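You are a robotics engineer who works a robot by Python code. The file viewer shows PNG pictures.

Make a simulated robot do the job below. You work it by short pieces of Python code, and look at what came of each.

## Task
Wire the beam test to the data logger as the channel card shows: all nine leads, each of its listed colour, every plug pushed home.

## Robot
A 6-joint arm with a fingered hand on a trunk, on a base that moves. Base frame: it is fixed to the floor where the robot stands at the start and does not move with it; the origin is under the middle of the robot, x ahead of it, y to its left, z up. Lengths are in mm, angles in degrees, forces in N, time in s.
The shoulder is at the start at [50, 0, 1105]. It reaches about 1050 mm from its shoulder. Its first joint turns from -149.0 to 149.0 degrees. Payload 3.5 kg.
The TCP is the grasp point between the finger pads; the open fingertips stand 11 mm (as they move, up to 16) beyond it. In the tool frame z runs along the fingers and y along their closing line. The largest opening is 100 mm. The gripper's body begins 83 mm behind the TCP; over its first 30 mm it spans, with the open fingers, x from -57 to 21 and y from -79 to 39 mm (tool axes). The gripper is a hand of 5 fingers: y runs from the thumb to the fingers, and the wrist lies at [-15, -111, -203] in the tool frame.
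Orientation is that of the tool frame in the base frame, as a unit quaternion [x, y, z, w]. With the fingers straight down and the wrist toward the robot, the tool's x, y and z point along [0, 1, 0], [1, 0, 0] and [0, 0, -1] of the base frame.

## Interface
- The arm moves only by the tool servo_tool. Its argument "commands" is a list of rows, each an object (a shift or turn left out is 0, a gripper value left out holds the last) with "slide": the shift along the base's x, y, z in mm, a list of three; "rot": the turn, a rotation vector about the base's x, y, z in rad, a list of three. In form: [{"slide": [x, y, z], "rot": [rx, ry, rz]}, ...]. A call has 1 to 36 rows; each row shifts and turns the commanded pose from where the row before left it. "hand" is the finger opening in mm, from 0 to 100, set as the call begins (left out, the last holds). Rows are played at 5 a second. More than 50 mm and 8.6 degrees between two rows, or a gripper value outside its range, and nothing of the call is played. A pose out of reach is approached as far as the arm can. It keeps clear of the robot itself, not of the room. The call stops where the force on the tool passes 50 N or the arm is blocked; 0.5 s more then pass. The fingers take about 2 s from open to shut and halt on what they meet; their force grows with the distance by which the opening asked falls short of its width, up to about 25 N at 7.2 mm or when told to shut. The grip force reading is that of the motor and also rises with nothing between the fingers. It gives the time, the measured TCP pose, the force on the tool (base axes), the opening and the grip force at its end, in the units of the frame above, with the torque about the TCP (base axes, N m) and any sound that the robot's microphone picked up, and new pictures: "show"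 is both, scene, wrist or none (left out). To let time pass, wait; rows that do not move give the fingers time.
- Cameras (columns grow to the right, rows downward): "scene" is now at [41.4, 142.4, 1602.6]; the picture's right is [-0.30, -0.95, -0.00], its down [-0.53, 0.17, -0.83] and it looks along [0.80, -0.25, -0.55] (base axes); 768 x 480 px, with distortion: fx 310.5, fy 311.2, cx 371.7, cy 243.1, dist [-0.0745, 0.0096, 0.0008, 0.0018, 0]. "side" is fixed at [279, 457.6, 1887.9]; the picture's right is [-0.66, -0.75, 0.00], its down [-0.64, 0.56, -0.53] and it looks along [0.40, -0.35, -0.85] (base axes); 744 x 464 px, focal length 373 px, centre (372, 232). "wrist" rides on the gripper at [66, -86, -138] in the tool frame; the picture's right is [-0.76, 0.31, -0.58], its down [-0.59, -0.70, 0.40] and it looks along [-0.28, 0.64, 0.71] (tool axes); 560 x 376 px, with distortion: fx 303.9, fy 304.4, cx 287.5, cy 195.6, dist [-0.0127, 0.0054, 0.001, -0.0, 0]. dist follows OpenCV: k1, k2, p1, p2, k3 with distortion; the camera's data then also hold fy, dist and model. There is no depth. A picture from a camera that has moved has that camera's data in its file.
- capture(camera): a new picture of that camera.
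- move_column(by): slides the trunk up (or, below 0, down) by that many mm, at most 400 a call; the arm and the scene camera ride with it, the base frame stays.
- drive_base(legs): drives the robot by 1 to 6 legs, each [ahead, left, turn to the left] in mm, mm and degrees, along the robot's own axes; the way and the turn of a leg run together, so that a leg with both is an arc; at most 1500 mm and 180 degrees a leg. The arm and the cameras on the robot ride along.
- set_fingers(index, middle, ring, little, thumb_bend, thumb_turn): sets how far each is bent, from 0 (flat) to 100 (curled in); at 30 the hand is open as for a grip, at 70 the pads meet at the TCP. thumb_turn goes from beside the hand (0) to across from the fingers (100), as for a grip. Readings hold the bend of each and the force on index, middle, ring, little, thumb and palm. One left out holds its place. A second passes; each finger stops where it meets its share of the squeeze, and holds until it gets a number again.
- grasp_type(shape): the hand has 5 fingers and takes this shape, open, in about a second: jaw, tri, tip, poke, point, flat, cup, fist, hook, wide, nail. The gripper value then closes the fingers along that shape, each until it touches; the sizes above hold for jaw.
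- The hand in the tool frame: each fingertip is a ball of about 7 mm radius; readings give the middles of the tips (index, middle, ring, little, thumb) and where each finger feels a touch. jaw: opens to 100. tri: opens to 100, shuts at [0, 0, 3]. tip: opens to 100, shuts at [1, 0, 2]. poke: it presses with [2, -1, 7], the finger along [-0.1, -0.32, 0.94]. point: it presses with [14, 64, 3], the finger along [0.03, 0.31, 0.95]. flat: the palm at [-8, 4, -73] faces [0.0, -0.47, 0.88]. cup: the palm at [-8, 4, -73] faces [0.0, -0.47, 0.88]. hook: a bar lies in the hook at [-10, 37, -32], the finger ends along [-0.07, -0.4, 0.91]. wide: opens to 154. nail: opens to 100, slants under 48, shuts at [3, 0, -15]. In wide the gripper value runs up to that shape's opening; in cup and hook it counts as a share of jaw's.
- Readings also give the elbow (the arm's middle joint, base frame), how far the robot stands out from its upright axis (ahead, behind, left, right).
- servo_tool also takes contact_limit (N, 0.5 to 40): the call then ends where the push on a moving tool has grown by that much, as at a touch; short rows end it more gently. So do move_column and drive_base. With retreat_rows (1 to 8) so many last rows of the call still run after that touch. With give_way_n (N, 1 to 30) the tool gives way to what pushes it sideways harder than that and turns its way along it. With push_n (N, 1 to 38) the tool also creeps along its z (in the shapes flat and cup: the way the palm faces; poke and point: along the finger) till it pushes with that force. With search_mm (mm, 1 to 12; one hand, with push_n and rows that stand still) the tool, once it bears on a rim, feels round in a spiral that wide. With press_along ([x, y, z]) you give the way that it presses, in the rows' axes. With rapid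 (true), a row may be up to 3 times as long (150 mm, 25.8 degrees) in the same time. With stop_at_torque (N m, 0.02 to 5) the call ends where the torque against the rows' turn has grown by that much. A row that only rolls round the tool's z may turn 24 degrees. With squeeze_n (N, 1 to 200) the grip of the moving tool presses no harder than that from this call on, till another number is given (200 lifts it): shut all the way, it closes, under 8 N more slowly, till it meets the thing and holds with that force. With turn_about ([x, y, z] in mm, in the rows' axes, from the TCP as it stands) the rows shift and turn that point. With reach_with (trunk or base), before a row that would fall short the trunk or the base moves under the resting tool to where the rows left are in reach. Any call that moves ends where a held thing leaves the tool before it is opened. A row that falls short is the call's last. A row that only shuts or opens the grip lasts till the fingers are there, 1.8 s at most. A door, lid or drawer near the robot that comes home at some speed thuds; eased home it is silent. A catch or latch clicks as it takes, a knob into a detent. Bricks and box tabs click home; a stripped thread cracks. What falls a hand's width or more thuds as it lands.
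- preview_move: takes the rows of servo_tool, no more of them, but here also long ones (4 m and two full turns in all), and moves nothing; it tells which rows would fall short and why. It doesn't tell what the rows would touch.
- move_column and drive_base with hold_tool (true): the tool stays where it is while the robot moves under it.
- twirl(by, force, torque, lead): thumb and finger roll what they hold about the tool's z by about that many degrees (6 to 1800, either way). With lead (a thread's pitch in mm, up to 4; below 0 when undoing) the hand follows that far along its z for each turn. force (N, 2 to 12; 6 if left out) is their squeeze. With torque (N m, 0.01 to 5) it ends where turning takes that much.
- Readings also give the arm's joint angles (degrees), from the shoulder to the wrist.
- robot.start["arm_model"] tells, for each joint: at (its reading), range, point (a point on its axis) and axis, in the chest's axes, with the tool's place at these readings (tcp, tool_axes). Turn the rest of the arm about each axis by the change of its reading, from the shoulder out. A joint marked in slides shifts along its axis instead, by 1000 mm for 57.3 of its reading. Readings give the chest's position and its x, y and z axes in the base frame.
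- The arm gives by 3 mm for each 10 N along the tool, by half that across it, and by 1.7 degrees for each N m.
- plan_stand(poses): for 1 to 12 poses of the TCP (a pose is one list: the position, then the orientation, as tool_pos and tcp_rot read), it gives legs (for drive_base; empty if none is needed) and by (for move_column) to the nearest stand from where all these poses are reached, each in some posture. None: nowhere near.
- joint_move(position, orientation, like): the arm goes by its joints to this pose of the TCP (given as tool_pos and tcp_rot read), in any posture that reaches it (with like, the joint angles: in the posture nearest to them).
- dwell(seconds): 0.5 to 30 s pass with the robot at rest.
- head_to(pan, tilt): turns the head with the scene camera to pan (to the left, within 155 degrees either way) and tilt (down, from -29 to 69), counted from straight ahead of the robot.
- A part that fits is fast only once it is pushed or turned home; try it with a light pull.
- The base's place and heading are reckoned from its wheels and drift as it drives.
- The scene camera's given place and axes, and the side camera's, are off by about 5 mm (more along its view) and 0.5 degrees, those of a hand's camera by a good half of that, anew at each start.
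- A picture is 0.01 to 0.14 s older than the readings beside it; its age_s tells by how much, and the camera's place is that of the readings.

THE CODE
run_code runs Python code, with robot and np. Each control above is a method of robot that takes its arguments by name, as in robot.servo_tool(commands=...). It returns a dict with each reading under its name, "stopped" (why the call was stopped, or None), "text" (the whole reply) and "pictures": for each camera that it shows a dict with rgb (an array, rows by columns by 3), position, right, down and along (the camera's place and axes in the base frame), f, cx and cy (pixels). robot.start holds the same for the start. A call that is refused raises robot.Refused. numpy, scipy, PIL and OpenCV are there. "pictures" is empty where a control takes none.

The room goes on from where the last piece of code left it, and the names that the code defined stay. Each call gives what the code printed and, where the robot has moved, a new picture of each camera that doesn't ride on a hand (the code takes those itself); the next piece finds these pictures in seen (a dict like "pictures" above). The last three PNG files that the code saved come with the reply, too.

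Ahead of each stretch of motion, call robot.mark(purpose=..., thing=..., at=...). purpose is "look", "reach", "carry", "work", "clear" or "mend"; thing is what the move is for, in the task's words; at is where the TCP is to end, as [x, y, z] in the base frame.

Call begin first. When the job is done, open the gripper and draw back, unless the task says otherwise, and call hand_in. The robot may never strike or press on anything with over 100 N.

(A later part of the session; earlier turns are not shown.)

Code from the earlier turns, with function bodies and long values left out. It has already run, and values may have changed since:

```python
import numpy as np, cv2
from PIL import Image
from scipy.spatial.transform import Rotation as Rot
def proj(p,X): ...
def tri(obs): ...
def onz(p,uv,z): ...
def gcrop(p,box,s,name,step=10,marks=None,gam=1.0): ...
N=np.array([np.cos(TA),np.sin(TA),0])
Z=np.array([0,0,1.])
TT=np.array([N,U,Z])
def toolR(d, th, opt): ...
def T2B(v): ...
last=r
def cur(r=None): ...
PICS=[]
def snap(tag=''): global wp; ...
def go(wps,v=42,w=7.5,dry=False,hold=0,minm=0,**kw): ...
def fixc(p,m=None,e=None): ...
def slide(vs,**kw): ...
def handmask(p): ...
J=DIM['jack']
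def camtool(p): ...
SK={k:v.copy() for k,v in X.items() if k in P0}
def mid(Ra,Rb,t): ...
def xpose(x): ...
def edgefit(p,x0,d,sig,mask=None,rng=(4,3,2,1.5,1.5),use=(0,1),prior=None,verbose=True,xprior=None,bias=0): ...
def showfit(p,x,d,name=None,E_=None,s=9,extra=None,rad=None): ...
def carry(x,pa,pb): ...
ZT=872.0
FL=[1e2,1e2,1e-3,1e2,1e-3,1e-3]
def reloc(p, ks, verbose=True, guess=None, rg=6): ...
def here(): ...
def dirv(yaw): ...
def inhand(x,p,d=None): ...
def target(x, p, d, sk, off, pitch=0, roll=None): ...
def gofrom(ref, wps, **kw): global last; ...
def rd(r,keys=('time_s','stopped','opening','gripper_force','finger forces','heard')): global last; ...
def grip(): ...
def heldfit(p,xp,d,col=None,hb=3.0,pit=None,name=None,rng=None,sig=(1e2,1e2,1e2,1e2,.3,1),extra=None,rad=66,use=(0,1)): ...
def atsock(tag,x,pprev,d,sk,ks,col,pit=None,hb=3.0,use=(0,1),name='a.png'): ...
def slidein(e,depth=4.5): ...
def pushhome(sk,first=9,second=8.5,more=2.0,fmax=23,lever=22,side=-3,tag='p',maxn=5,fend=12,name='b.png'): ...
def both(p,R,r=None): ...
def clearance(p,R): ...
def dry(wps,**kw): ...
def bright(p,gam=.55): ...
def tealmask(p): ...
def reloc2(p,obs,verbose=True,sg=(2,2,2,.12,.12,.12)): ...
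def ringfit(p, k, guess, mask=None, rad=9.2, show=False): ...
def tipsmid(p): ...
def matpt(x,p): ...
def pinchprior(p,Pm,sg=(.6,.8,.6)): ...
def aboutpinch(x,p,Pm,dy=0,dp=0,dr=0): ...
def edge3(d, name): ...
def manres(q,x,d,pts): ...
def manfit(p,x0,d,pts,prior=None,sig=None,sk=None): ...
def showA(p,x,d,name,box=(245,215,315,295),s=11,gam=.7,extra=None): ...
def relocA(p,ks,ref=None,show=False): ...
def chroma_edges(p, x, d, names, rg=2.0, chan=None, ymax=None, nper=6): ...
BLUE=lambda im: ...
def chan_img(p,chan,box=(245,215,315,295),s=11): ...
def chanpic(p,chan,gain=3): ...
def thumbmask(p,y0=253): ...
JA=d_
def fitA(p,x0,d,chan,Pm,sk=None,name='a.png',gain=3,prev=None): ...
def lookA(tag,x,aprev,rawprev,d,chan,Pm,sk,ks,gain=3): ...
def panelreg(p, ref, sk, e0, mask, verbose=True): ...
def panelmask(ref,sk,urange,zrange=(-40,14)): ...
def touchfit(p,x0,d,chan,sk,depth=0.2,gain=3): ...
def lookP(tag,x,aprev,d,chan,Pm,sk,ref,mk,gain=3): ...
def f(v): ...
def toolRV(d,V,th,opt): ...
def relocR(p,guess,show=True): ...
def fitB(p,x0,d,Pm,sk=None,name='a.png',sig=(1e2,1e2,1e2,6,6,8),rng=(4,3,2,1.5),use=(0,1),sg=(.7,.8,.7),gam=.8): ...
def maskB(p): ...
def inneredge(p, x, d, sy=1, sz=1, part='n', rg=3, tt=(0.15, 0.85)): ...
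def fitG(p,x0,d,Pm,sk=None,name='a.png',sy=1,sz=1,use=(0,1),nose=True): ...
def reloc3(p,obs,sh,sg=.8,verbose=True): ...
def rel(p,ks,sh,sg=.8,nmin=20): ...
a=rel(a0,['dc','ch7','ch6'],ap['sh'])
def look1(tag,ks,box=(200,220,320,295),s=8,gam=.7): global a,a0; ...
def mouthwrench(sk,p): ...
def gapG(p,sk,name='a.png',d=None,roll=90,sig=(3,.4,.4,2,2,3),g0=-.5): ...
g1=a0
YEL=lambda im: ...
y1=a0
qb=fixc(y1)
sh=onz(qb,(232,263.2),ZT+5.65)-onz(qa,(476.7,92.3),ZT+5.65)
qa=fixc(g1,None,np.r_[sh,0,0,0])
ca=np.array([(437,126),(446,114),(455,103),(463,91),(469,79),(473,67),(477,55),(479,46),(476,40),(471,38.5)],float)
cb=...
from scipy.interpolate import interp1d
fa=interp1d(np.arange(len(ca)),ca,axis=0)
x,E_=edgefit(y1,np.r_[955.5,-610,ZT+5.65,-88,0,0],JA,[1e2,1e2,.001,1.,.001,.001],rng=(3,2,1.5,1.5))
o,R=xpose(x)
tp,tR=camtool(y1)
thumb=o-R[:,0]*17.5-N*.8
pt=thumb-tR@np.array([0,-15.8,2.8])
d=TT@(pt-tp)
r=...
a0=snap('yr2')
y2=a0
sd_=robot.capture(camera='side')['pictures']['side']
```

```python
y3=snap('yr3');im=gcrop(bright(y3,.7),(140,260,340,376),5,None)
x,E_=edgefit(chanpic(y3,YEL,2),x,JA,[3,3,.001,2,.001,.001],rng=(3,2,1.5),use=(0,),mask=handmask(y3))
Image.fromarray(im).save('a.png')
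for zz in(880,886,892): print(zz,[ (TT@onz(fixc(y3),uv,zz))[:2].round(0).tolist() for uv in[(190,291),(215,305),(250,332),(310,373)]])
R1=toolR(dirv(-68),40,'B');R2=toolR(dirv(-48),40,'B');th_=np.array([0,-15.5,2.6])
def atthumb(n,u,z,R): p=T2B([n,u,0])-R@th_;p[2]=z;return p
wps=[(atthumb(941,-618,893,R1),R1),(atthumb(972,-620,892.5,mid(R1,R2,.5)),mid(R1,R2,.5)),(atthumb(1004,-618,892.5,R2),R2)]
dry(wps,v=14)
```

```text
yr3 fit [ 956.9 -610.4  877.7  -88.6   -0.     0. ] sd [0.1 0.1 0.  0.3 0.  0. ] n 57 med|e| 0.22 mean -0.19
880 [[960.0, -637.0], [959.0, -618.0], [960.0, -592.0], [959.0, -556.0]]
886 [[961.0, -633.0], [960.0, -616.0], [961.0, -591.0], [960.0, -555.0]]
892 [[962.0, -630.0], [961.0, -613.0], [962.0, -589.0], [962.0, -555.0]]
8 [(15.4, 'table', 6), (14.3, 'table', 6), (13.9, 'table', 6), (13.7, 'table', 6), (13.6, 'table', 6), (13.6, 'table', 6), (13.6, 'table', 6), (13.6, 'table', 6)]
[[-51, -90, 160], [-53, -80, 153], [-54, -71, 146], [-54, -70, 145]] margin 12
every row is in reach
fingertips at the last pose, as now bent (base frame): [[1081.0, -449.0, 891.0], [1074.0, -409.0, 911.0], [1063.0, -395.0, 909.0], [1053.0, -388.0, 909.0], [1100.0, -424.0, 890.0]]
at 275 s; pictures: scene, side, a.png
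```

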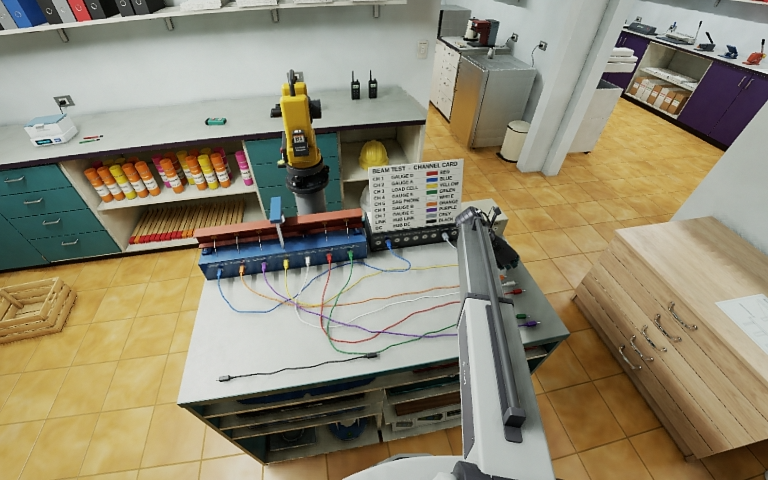

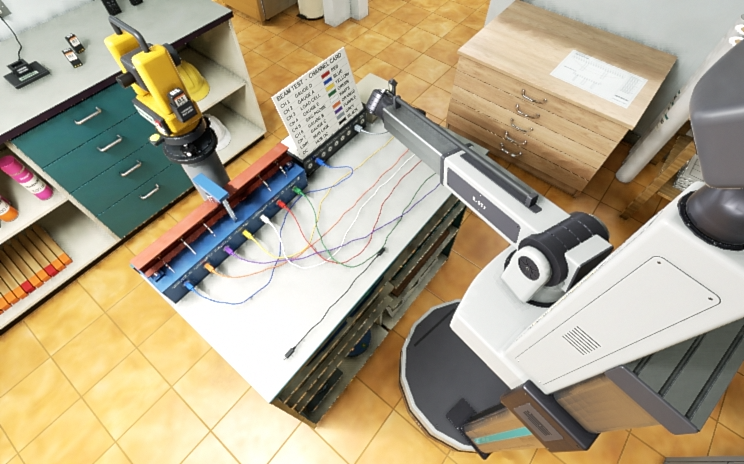

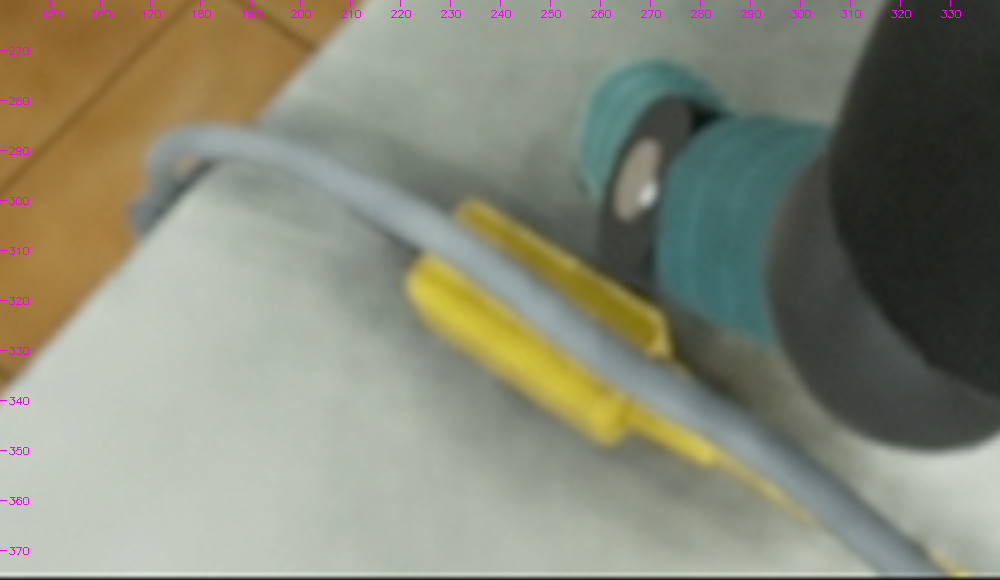

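```python
robot.mark(purpose='mend',thing='grey lead (cable lying over the yellow plug)',at=list(wps[-1][0]))
go(wps,v=14,w=6);print(last.get('touch'))
y4=snap('yr4');gcrop(bright(y4,.75),(100,150,460,376),3.6,'a.png',step=20);
```

```text
time_s:277.5 | opening:17.0 | gripper_force:0.0 | finger forces:[0.1, 0.0, 0.0, 0.1, 0.0, 0.1]
   table [ 992.3 -627.7  893.7] err [ 1.  -0.6  1.2] [ 0.1  0.2 -0.3] F [0.1 0.5 1. ]
None
at 278 s; pictures: scene, side, a.png
```

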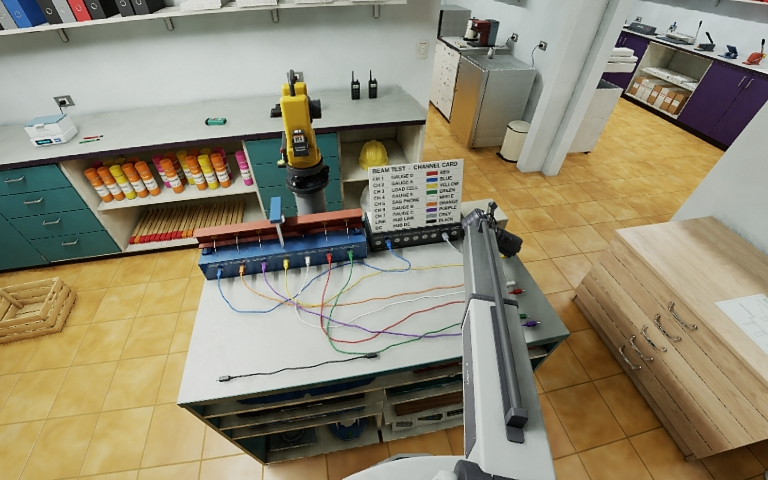

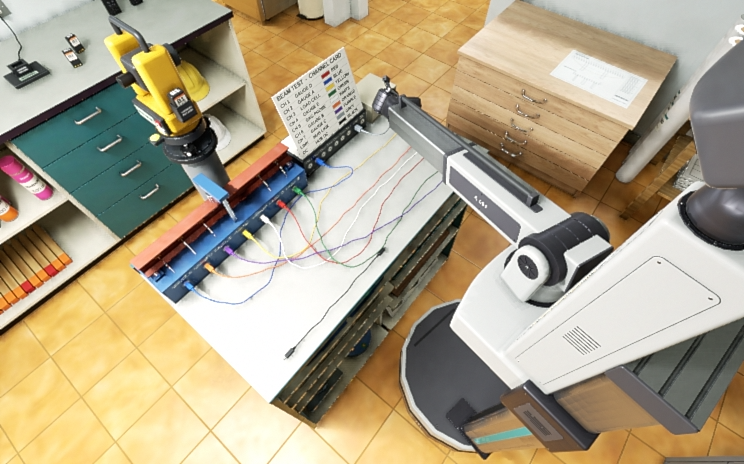

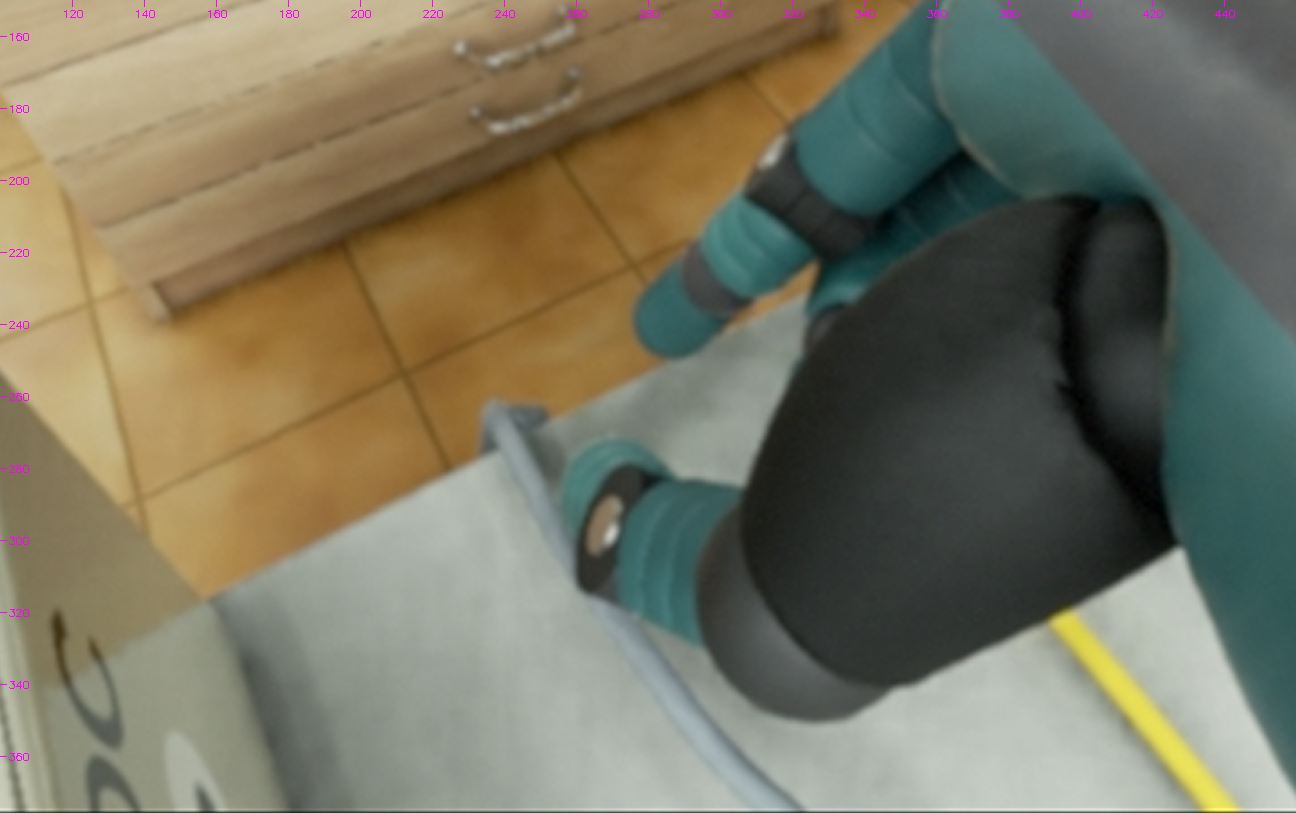

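```python
Rg=toolR(dirv(-77),40,'B');o,R=xpose(x);pg=o-R[:,0]*15.5-Rg@np.array([0,1.0,3.]);pg[2]=897
print(both(pg,Rg))
p0,R_0=cur()
robot.mark(purpose='reach',thing='yellow lead, right plug',at=list(pg-Z*15))
go([(p0+T2B([-14,8,5]),mid(R_0,Rg,.3)),(pg,Rg)],v=20)
a=snap('yr5');x,E_=edgefit(a,x,JA,FL,rng=(3,2,1.5,1.5));showfit(a,x,JA,'a.png',E_,rad=90);inhand(x,a)
```

```text
([[10, 78, 0, 19, 130, 95, -17], [10, 78, 0, 19, -50, -95, 163]], 812)
rows 5 margin -0.2 L 775 812 q5 -95
Traceback (most recent call last):
  File "code159", line 5, in <module>
    go([(p0+T2B([-14,8,5]),mid(R_0,Rg,.3)),(pg,Rg)],v=20)
    ~~^^^^^^^^^^^^^^^^^^^^^^^^^^^^^^^^^^^^^^^^^^^^^^^^^^^
  File "code8", line 46, in go
    if not dry: raise RuntimeError('not played')
                ^^^^^^^^^^^^^^^^^^^^^^^^^^^^^^^^
RuntimeError: not played
at 278 s; pictures: none, as the robot has not moved
```

```python
Rg=toolR(dirv(-74.5),40,'B');pg=o-R[:,0]*15.5-Rg@np.array([0,1.0,3.]);pg[2]=897
print(both(pg,Rg),both(pg-Z*15,Rg))
go([(p0+T2B([-14,8,5]),mid(R_0,Rg,.3)),(pg,Rg)],v=20)
a=snap('yr5');x,E_=edgefit(a,x,JA,FL,rng=(3,2,1.5,1.5));showfit(a,x,JA,'a.png',E_,rad=90);inhand(x,a)
```

```text
([[10, 78, 0, 19, 130, 93, -18], [10, 78, 0, 19, -50, -93, 162]], 804) ([[10, 77, 0, 19, 130, 92, -18], [10, 77, 0, 19, -50, -92, 162]], 807)
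time_s:280.3 | opening:17.0 | gripper_force:0.1 | finger forces:[0.0, 0.0, 0.1, 0.0, 0.0, 0.0]
   table [ 954.9 -590.2  895.4] err [-2.   2.6 -1.6] [-0.1 -0.3  0. ] F [ 0.3  1.1 -0.1]
yr5 fit [ 956.3 -609.   877.7  -87.4   -0.     0. ] sd [0.1 0.1 0.  0.4 0.  0. ] n 49 med|e| 0.23 mean -0.15
   centre in tool [-6.6  0.9 18. ] tcp [ 954.8 -589.2  895.6]
at 280 s; pictures: scene, side, a.png
```

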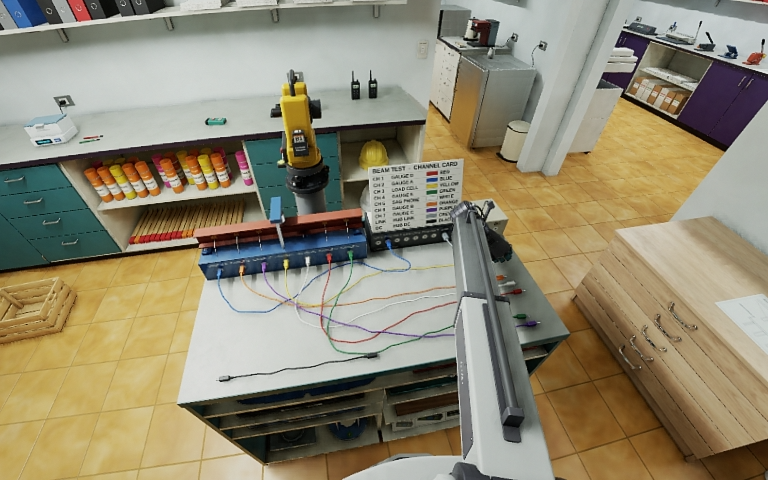

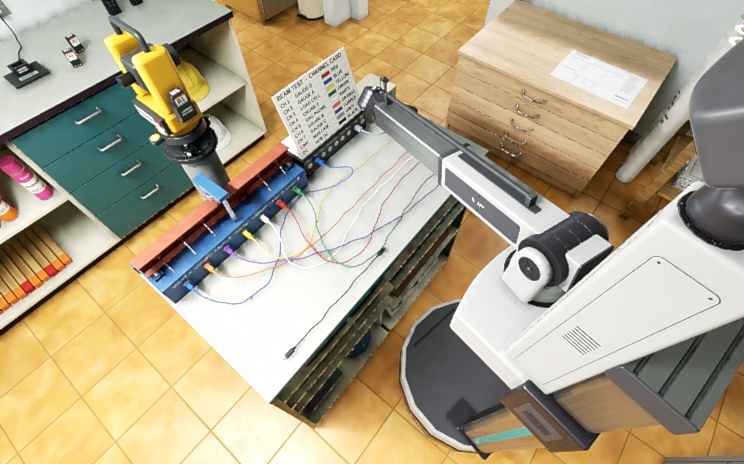

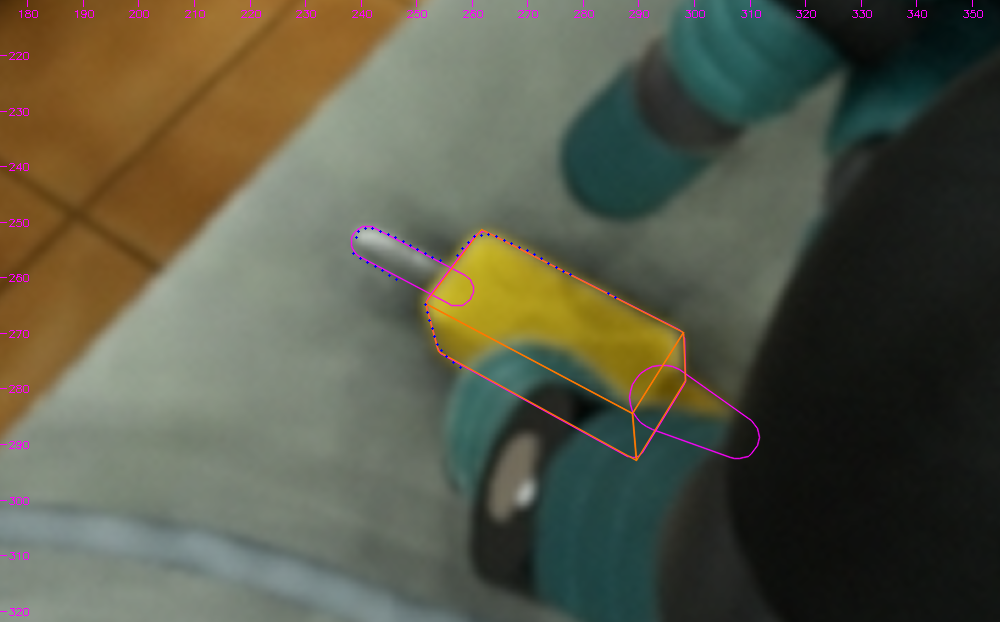

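```python
def down2(x,a,Rg,back=15.5,y=1.0,z=881.8):
    o,R=xpose(x);pg=o-R[:,0]*back-Rg@np.array([0,y,3.]);pg[2]=z;tp,tR=camtool(a);dd=pg-tp;w_=Rot.from_matrix(Rg@tR.T).as_rotvec()
    hz=dd*[1,1,0];vz=dd*[0,0,1];k=min(.36,max(0,(tp[2]-894)/max(1,-dd[2])))
    rows=[{'slide':[float(v) for v in hz*i+vz*j],'rot':[float(v) for v in w_*i]} for i,j in zip([.5,.5,0,0,0],[k/2,k/2,.45*(1-k),.35*(1-k),.2*(1-k)])]
    r=robot.servo_tool(commands=rows,contact_limit=7);rd(r);print('   moved',TT@dd,'F',TT@np.array(r['force']),r.get('touch'),here());return r
down2(x,a,Rg,back=15.2,y=.8)
a=snap('yr6');x,E_=edgefit(a,x,JA,FL,rng=(3,2,1.5,1.5));showfit(a,x,JA,'b.png',E_,rad=90);inhand(x,a)
tp,tR=camtool(a);c_=tR.T@(xpose(x)[0]-13.4*xpose(x)[1][:,0]-tp)
if abs(c_[1])<4 and np.linalg.norm(c_-[0,1,5])<4:
    grip();ap=a;a=snap('yr7');x=heldfit(a,x,JA,'yellow',name='a.png');print(matpt(x,a))
```

```text
time_s:282.8 | opening:17.0 | gripper_force:0.1 | finger forces:[0.1, 0.0, 0.0, 0.1, 0.5, 0.1]
   moved [  1.1  -2.5 -13.8] F [-0.3  0.7  1.5] [None, None, None, None, [-5.5, -17.5, 11.7]] [ 957.4 -595.5  882.2]
yr6 fit [ 958.1 -609.1  877.7  -88.4   -0.     0. ] sd [0.1 0.1 0.  0.3 0.  0. ] n 63 med|e| 0.32 mean -0.16
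   centre in tool [-1.2  0.9  4.4] tcp [ 958.2 -593.8  881.8]
time_s:284.7 | opening:5.4 | gripper_force:10.7 | finger forces:[12.4, 0.1, 0.1, 0.0, 13.5, 0.1]
   table [ 957.1 -595.6  882.3] F [-1.1  0.9  1.4] M [0.008, -0.012, 0.02]
[3.0, 10.8, 3.1] [0.0, -11.4, 2.8] [[2.0, 6.7, 2.1], None, None, None, [0.7, -6.1, 3.5]]
yr7 fit [ 962.4 -609.   879.   -75.2   -0.1   -0.4] sd [0.1 0.1 0.1 0.4 0.3 1. ] n 43 med|e| 0.17 mean -0.03
   centre in tool [-0.1 -0.5  3.8] tcp [ 957.9 -593.9  882. ]
[-12.7  -0.2   1.7]
at 285 s; pictures: scene, side, b.png, a.png
```

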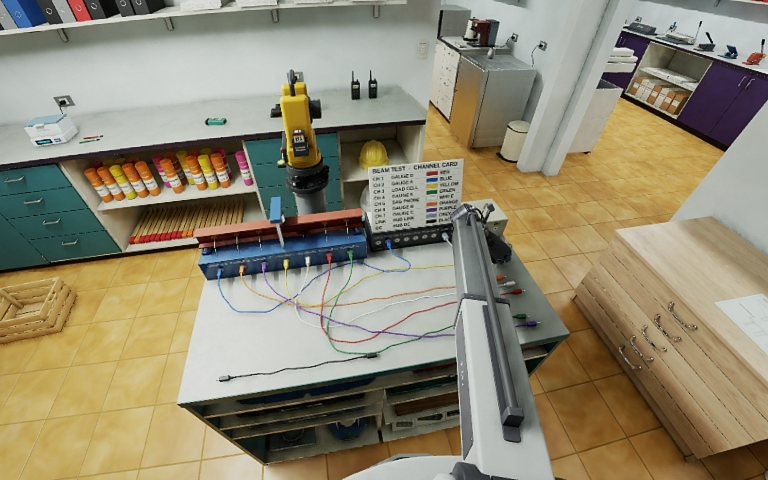

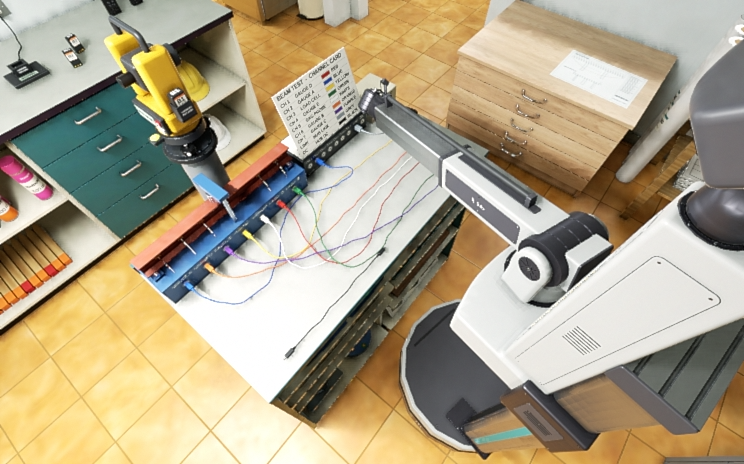

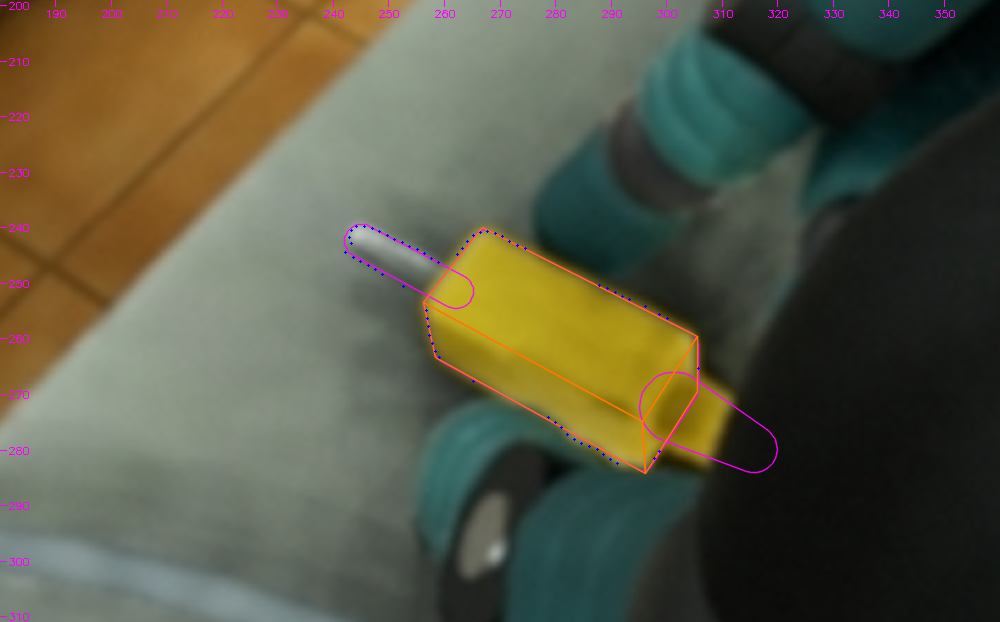

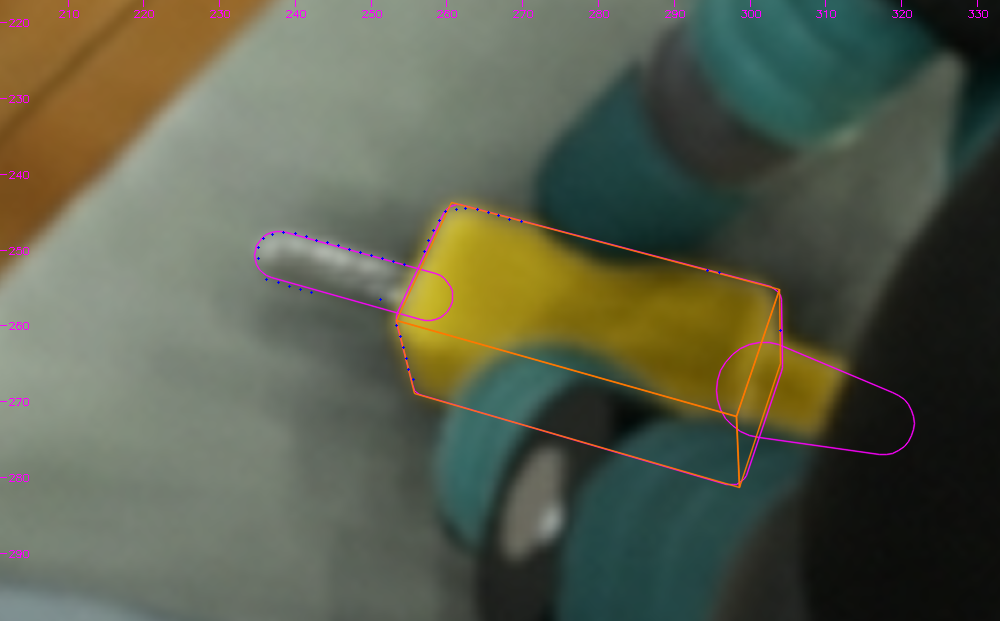

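```python
Pm=matpt(x,a);Pm[1]=0
pt,Rt_=target(x,a,J,'ch3',9,pitch=-1.5,roll=0);p0,R_0=camtool(a)
wps=[(p0+T2B([-8,4,30]),R_0),(T2B([925,-450,938]),mid(R_0,Rt_,.45)),(T2B([950,-275,935]),mid(R_0,Rt_,.9)),(pt+T2B([-22,-3,3]),Rt_),(pt,Rt_)]
dry(wps)
robot.mark(purpose='carry',thing='yellow lead, right plug',at=list(pt+N*23))
gofrom(a,wps,squeeze_n=12,v=36)
x,a,e=atsock('yr8',x,a,JA,'ch3',['ch3','ch4','ch5','ch6','ch7'],'yellow',pit=0)
gcrop(bright(a,.85),(0,0,560,376),2,'b.png',step=20);
```

```text
14 [(27.2, 'table', 6), (41.1, 'table', 6), (49.3, 'table', 6), (55.1, 'table', 6), (58.5, 'table', 6), (59.7, 'table', 6), (59.7, 'table', 6), (59.5, 'table', 6), (59.0, 'table', 6), (58.2, 'table', 6), (57.0, 'table', 6), (52.1, 'table', 6), (45.0, 'log', 0), (27.2, 'log', 0)]
[[-50, -93, 161], [-53, -82, 151], [-53, -71, 143], [-52, -60, 135], [-51, -54, 130], [-51, -54, 130]] margin 5
every row is in reach
fingertips at the last pose, as now bent (base frame): [[1056.0, -33.0, 920.0], [1018.0, -14.0, 947.0], [1001.0, -14.0, 944.0], [988.0, -17.0, 946.0], [1050.0, -12.0, 919.0]]
time_s:288.2 | opening:5.5 | gripper_force:5.4 | finger forces:[6.4, 0.0, 0.0, 0.0, 6.4, 0.1]
   table [1029.4 -216.1  921.4] err [ 0.2 -0.1  0.2] [-0.1  0.4  0.2] F [-0.8  0.  -0.5]
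reloc ['ch3', 'ch4', 'ch5', 'ch6', 'ch7'] shift [-0.1  2.5  0.5] rot [0.04, 0.01, -0.28] res [-0.1, -0.1, -0.0, 0.1, 0.0, 0.0, 0.1, -0.0, 0.1, -0.0]
yr8 fit [1042.6 -210.6  918.     6.2    0.     0.2] sd [0.1 0.1 0.1 0.5 0.3 1. ] n 27 med|e| 0.29 mean 0.12
   centre in tool [-0.9 -0.9  3.1] tcp [1028.1 -213.   921. ]
   to socket [11.2 -6.9 -0.8] tips [0.4, 10.6, 3.5] [-2.2, -11.3, 2.7]
at 288 s; pictures: scene, side, a.png, b.png
```

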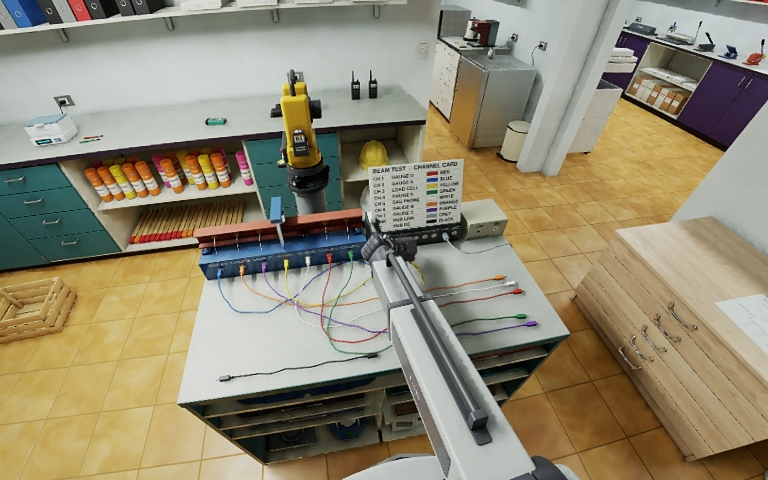

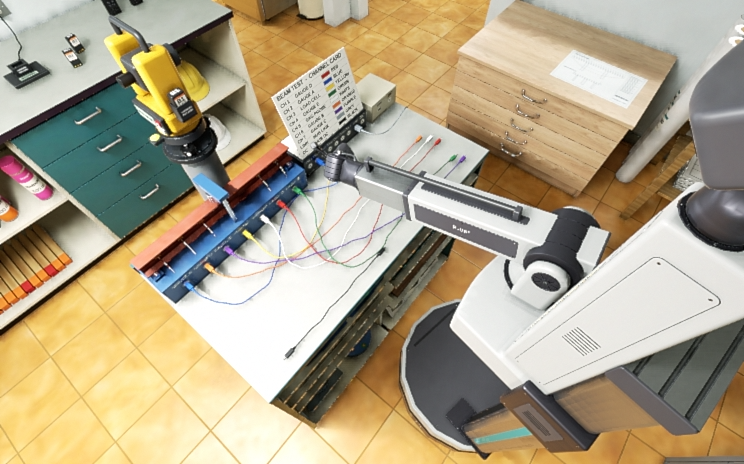

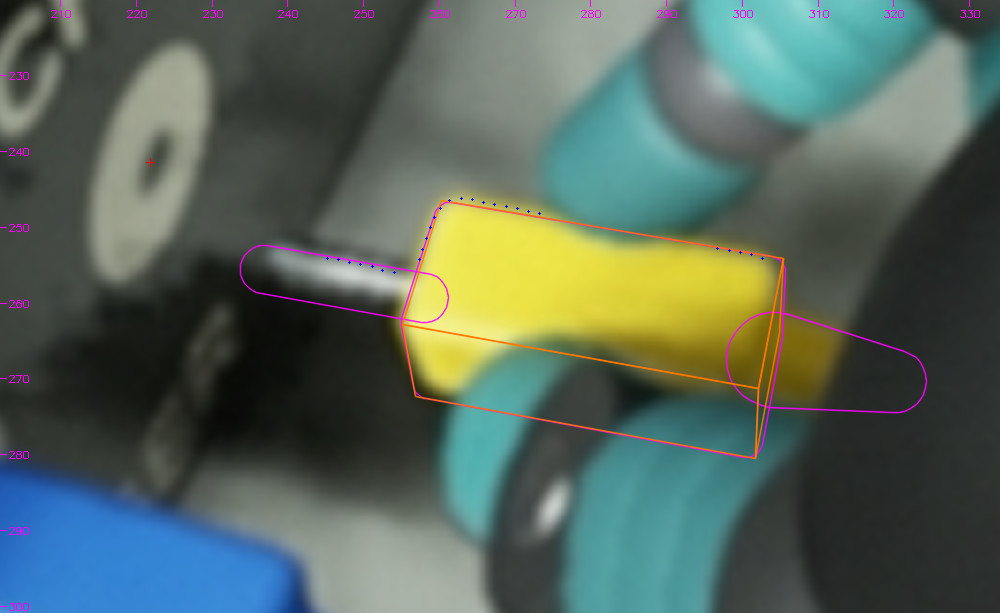

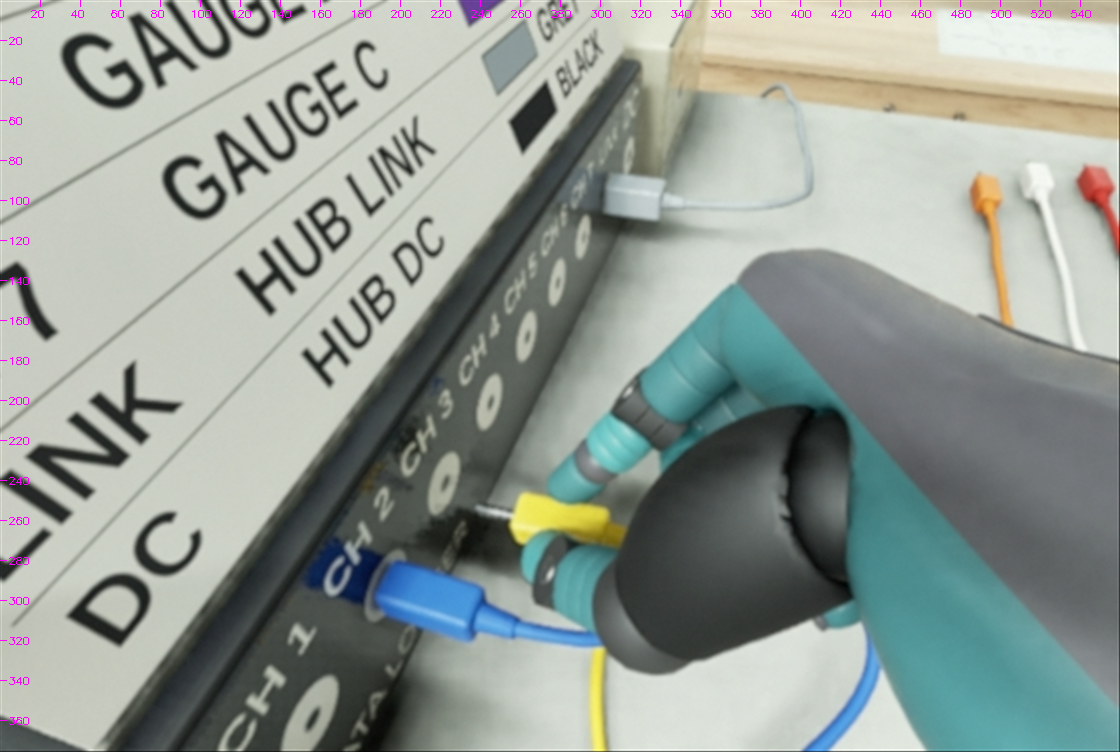

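```python
def squareup(x,a,d,sk,gap=1.6,n=3,**kw):
    pt,Rt_=target(x,a,d,sk,gap,pitch=x[4]);tp,tR=camtool(a);print('   step',TT@(pt-tp),np.degrees(TT@Rot.from_matrix(Rt_@tR.T).as_rotvec()))
    dd=TT@(pt-tp);w_=Rot.from_matrix(Rt_@tR.T).as_rotvec()
    rows=[{'slide':[float(v) for v in T2B([dd[0]*i,dd[1]*j,dd[2]*j])],'rot':[float(v) for v in w_*j]} for i,j in((.35,.55),(.4,.45),(.25,0))]
    r=robot.servo_tool(commands=rows,**kw);rd(r);return r
squareup(x,a,J,'ch3')
x,a,e=atsock('yr9',x,a,JA,'ch3',['ch4','ch5','ch6','ch7','ch1'],'yellow')
x_,_=fitB(a,x,JA,Pm,'ch3',name='b.png')
```

```text
step [ 9.4 -3.4 -0.8] [ 0.   0.  -6.8]
time_s:289.3 | opening:5.1 | gripper_force:5.4 | finger forces:[6.5, 0.0, 0.1, 0.1, 6.4, 0.0]
reloc ['ch4', 'ch5', 'ch6', 'ch7'] shift [-0.6  1.7  0.2] rot [0.02, 0.01, -0.15] res [-0.1, -0.0, -0.0, 0.1, 0.0, -0.0, 0.2, -0.0]
yr9 fit [1051.5 -215.7  918.1   -3.5    0.1    0.1] sd [0.1 0.1 0.1 0.4 0.3 1. ] n 44 med|e| 0.21 mean -0.03
   centre in tool [-0.8 -0.9  3.2] tcp [1036.7 -215.6  921.1]
   to socket [ 2.3  0.6 -0.9] tips [0.4, 10.6, 3.5] [-1.2, -10.8, 3.0]
yr9 fit [1051.7 -217.2  915.6   -5.5   -5.1   -2.3] sd [0.2 0.3 0.6 0.7 1.1 2.4] n 52 med|e| 0.11 mean -0.07
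  e [2.2 2.6 2.9] prior [1.2 0.2 0.7] tips [0.4, 10.6, 3.5] [-1.2, -10.8, 3.0]
at 289 s; pictures: scene, side, a.png, b.png
```

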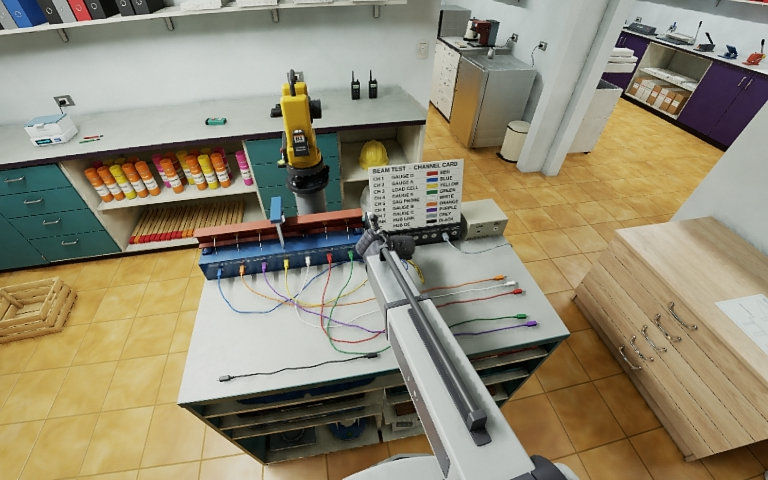

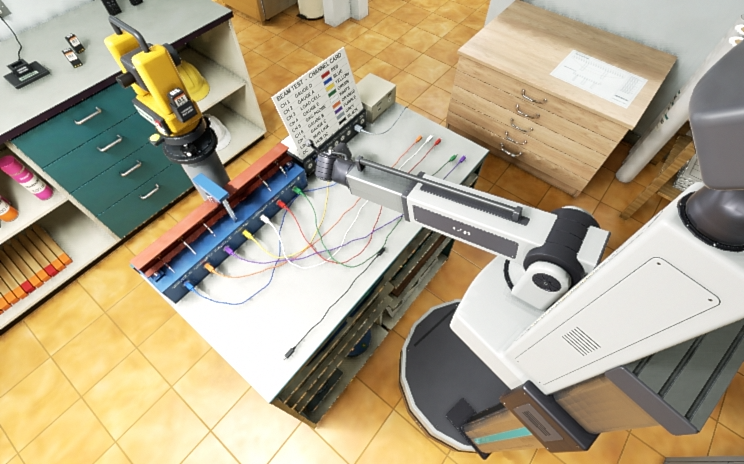

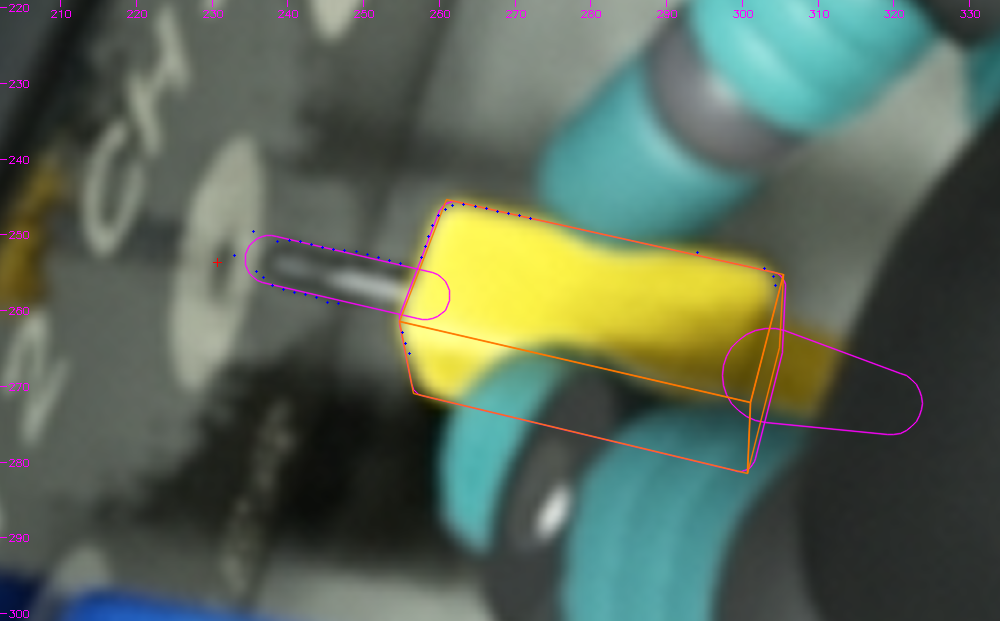

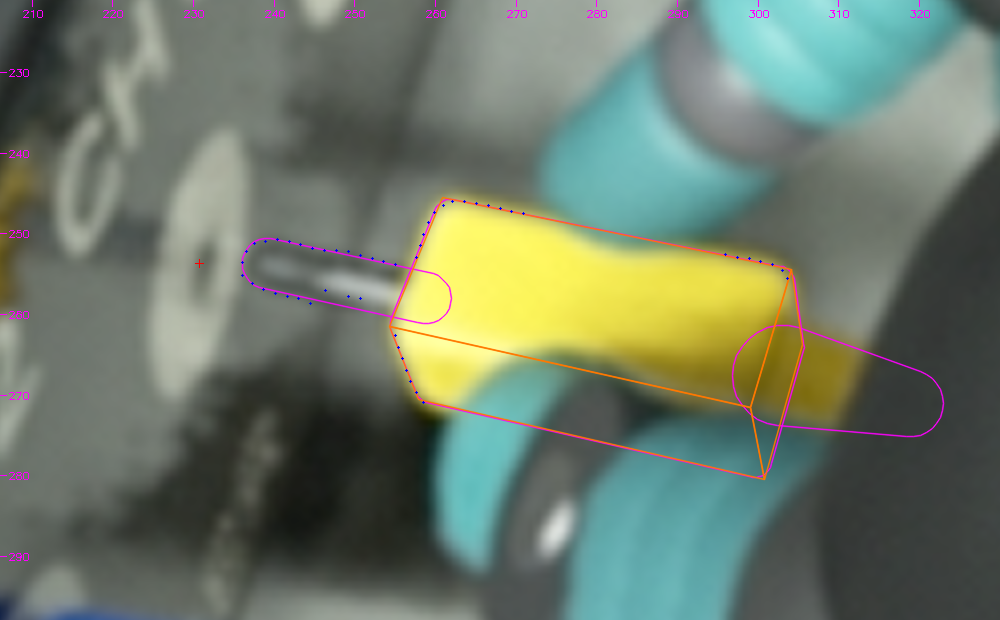

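```python
Y={p['tag']:p for p in PICS}
xs={}
for t in('yr7','yr8','yr9'):
    p_=Y[t] if t!='yr9' else a
    x0=carry(x,a,p_);xs[t],_=fitB(p_,x0,JA,Pm,None,name=None,sig=(1e2,1e2,1e2,10,10,8),rng=(3,2,1.5,1.5));print('    pinch on plug',matpt(xs[t],p_))
Image.fromarray(np.vstack([gcrop(bright(Y[t],.7),(225,238,320,283),11,None,step=5) for t in('yr7','yr9')])).save('a.png')
```

```text
yr7 fit [ 962.  -609.2  878.4  -76.2   -2.2   -3.1] sd [0.2 0.3 0.5 0.8 1.2 2.2] n 54 med|e| 0.12 mean -0.04
  e None prior [ 0.1 -0.1  0.4] tips [3.0, 10.8, 3.1] [0.0, -11.4, 2.8]
    pinch on plug [-12.9  -0.1   1.9]
yr8 fit [1043.7 -215.8  914.3   -2.    -9.3    0.5] sd [0.2 0.3 0.5 0.6 1.  2.4] n 53 med|e| 0.24 mean 0.01
  e None prior [2.2 0.4 0.8] tips [0.4, 10.6, 3.5] [-2.2, -11.3, 2.7]
    pinch on plug [-14.2   0.2   0.9]
yr9 fit [1051.7 -217.2  915.6   -5.6   -5.2   -2.2] sd [0.2 0.3 0.6 0.7 1.1 2.4] n 52 med|e| 0.12 mean -0.06
  e None prior [1.2 0.1 0.6] tips [0.4, 10.6, 3.5] [-1.2, -10.8, 3.0]
    pinch on plug [-13.6   0.1   1.5]
at 289 s; pictures: a.png
```

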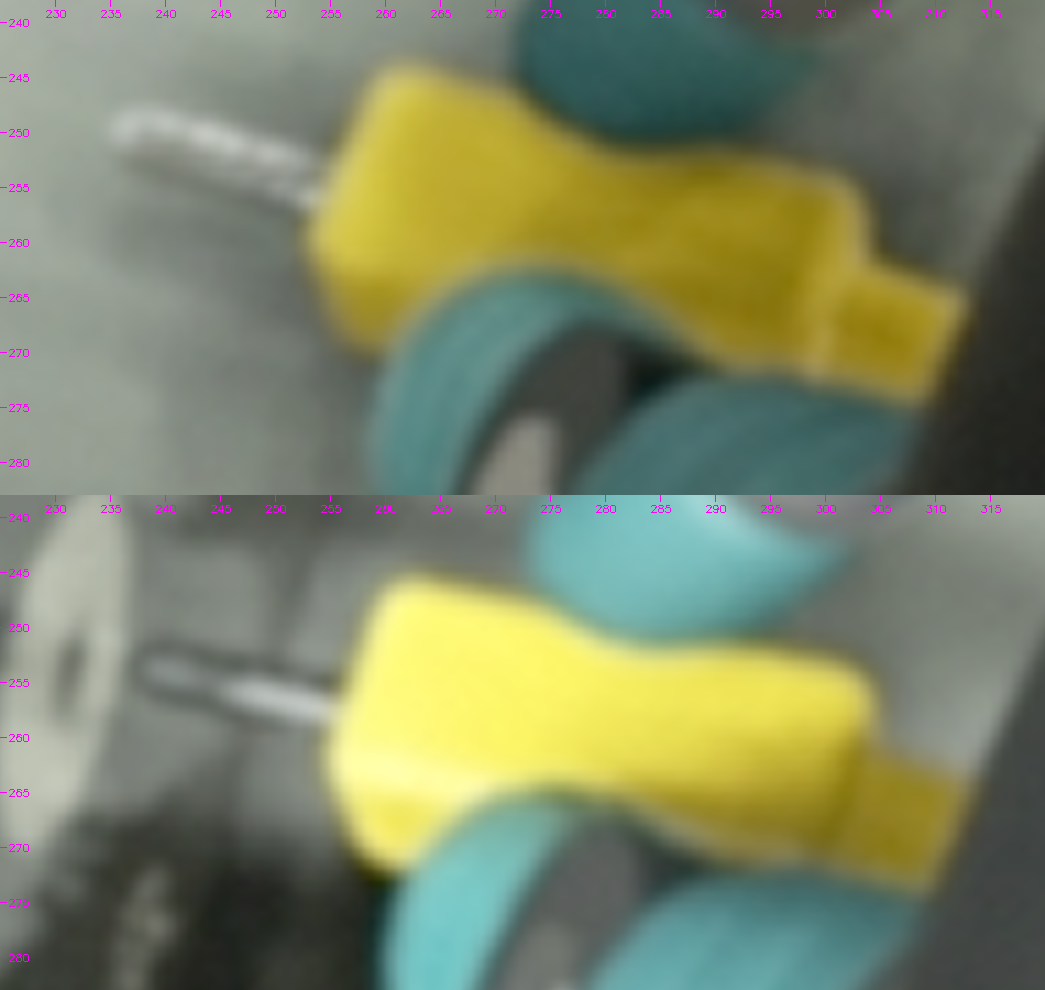

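```python
robot.mark(purpose='work',thing='yellow lead, right plug',at=list(cur()[0]+T2B([17,0,0])))
x[4]=-2.5
slidein(np.array([2.3,1.4,.7]))
x,a,e=atsock('yr10',x,a,JA,'ch3',['ch4','ch5','ch6','ch7'],'yellow',hb=3.4,use=(0,))
```

```text
time_s:290.6 | stopped:stopped in row 4: the force on the tool chan | opening:5.2 | gripper_force:7.1 | finger forces:[7.2, 0.1, 0.0, 0.1, 7.3, 0.0]
   table [1039.8 -217.3  920.5] F [-0.9 -0.   1.1] M [0.015, 0.028, 0.0]
reloc ['ch4', 'ch5', 'ch6', 'ch7'] shift [1.  3.1 0.1] rot [0.06, -0.0, -0.18] res [-0.2, 0.0, -0.0, 0.0, 0.1, -0.1, 0.1, 0.1]
yr10 fit [1054.  -215.5  917.5  -14.1   -2.4    0.2] sd [0.1 0.3 0.1 0.8 0.3 1. ] n 15 med|e| 0.41 mean 0.01
   centre in tool [-0.6 -1.7  3.9] tcp [1038.9 -213.7  921.4]
   to socket [0.2 3.1 0.3] tips [1.8, 11.0, 3.3] [-2.7, -10.2, 3.3]
at 291 s; pictures: scene, side, a.png
```

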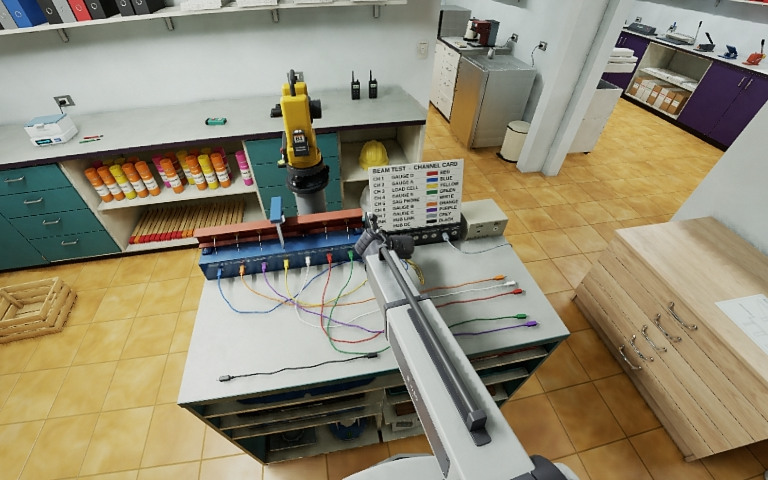

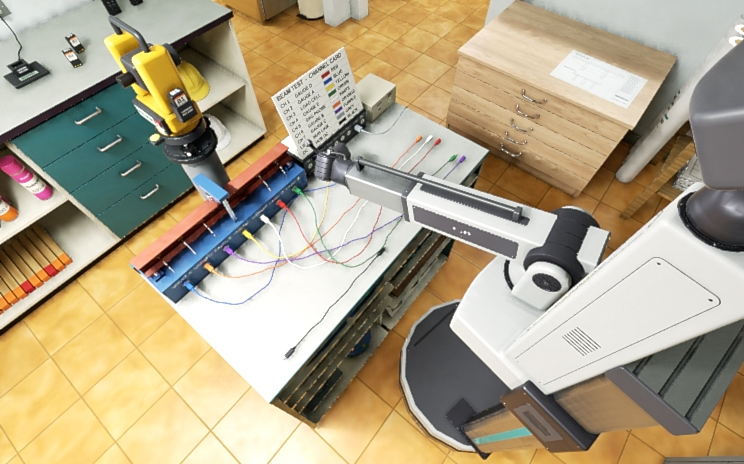

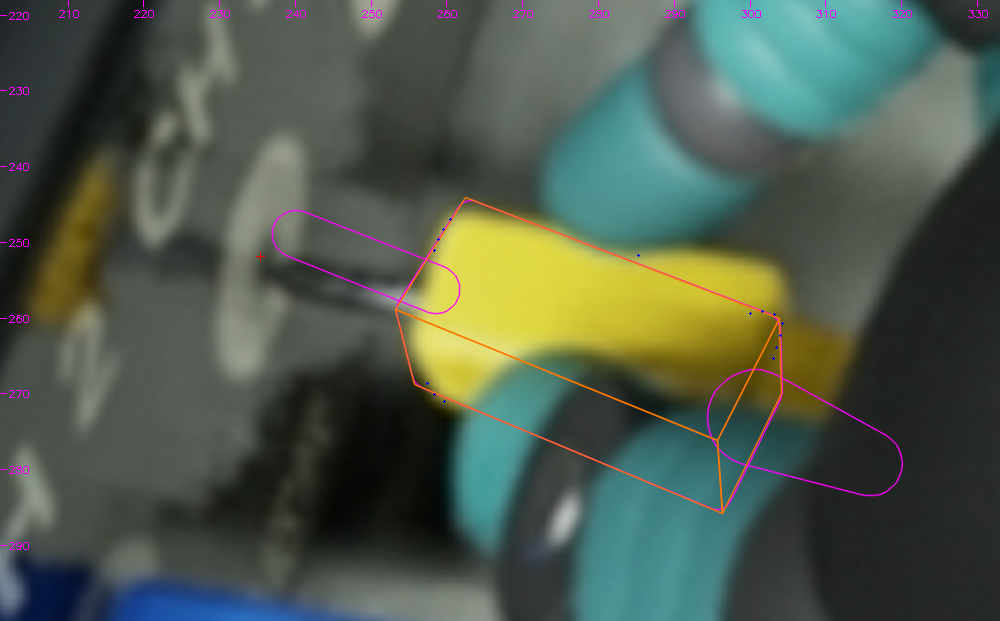

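```python
a9=reloc(Y['yr9'],['ch4','ch5','ch6','ch7'])
x0=carry(xs['yr9'],a9,a);x,e=fitB(a,x0,JA,Pm,'ch3',name='b.png',sig=(1e2,1e2,1e2,10,10,8),rng=(3,2,1.5,1.5))
Image.fromarray(np.hstack([gcrop(bright(p_,.65),(215,232,265,277),16,None,step=5,marks=proj(fixc(p_),[SK['ch3']])) for p_ in(a9,a)])).save('a.png');print(last['text'][:200])
```

```text
reloc ['ch4', 'ch5', 'ch6', 'ch7'] shift [-0.6  1.7  0.2] rot [0.02, 0.01, -0.15] res [-0.1, -0.0, -0.0, 0.1, 0.0, -0.0, 0.2, -0.0]
yr10 fit [1053.9 -214.9  916.6   -1.7   -1.8   -5.5] sd [0.2 0.3 0.6 0.9 1.4 2.5] n 53 med|e| 0.18 mean -0.02
  e [-0.1 -0.6  1.1] prior [ 1.  -0.1  0.5] tips [1.8, 11.0, 3.3] [-2.7, -10.2, 3.3]
time_s: 290.6
tool_pos: [1062.0, -24.2, 920.5]
tcp_rot: [0.944, 0.033, 0.328, -0.015]
force: [-0.9, -0.2, 1.1]
moment: [0.01, 0.03, 0.0]
opening: 5.2
gripper_force: 7.1
shape: tip
bend: [67.0, 100.0,
at 291 s; pictures: b.png, a.png
```

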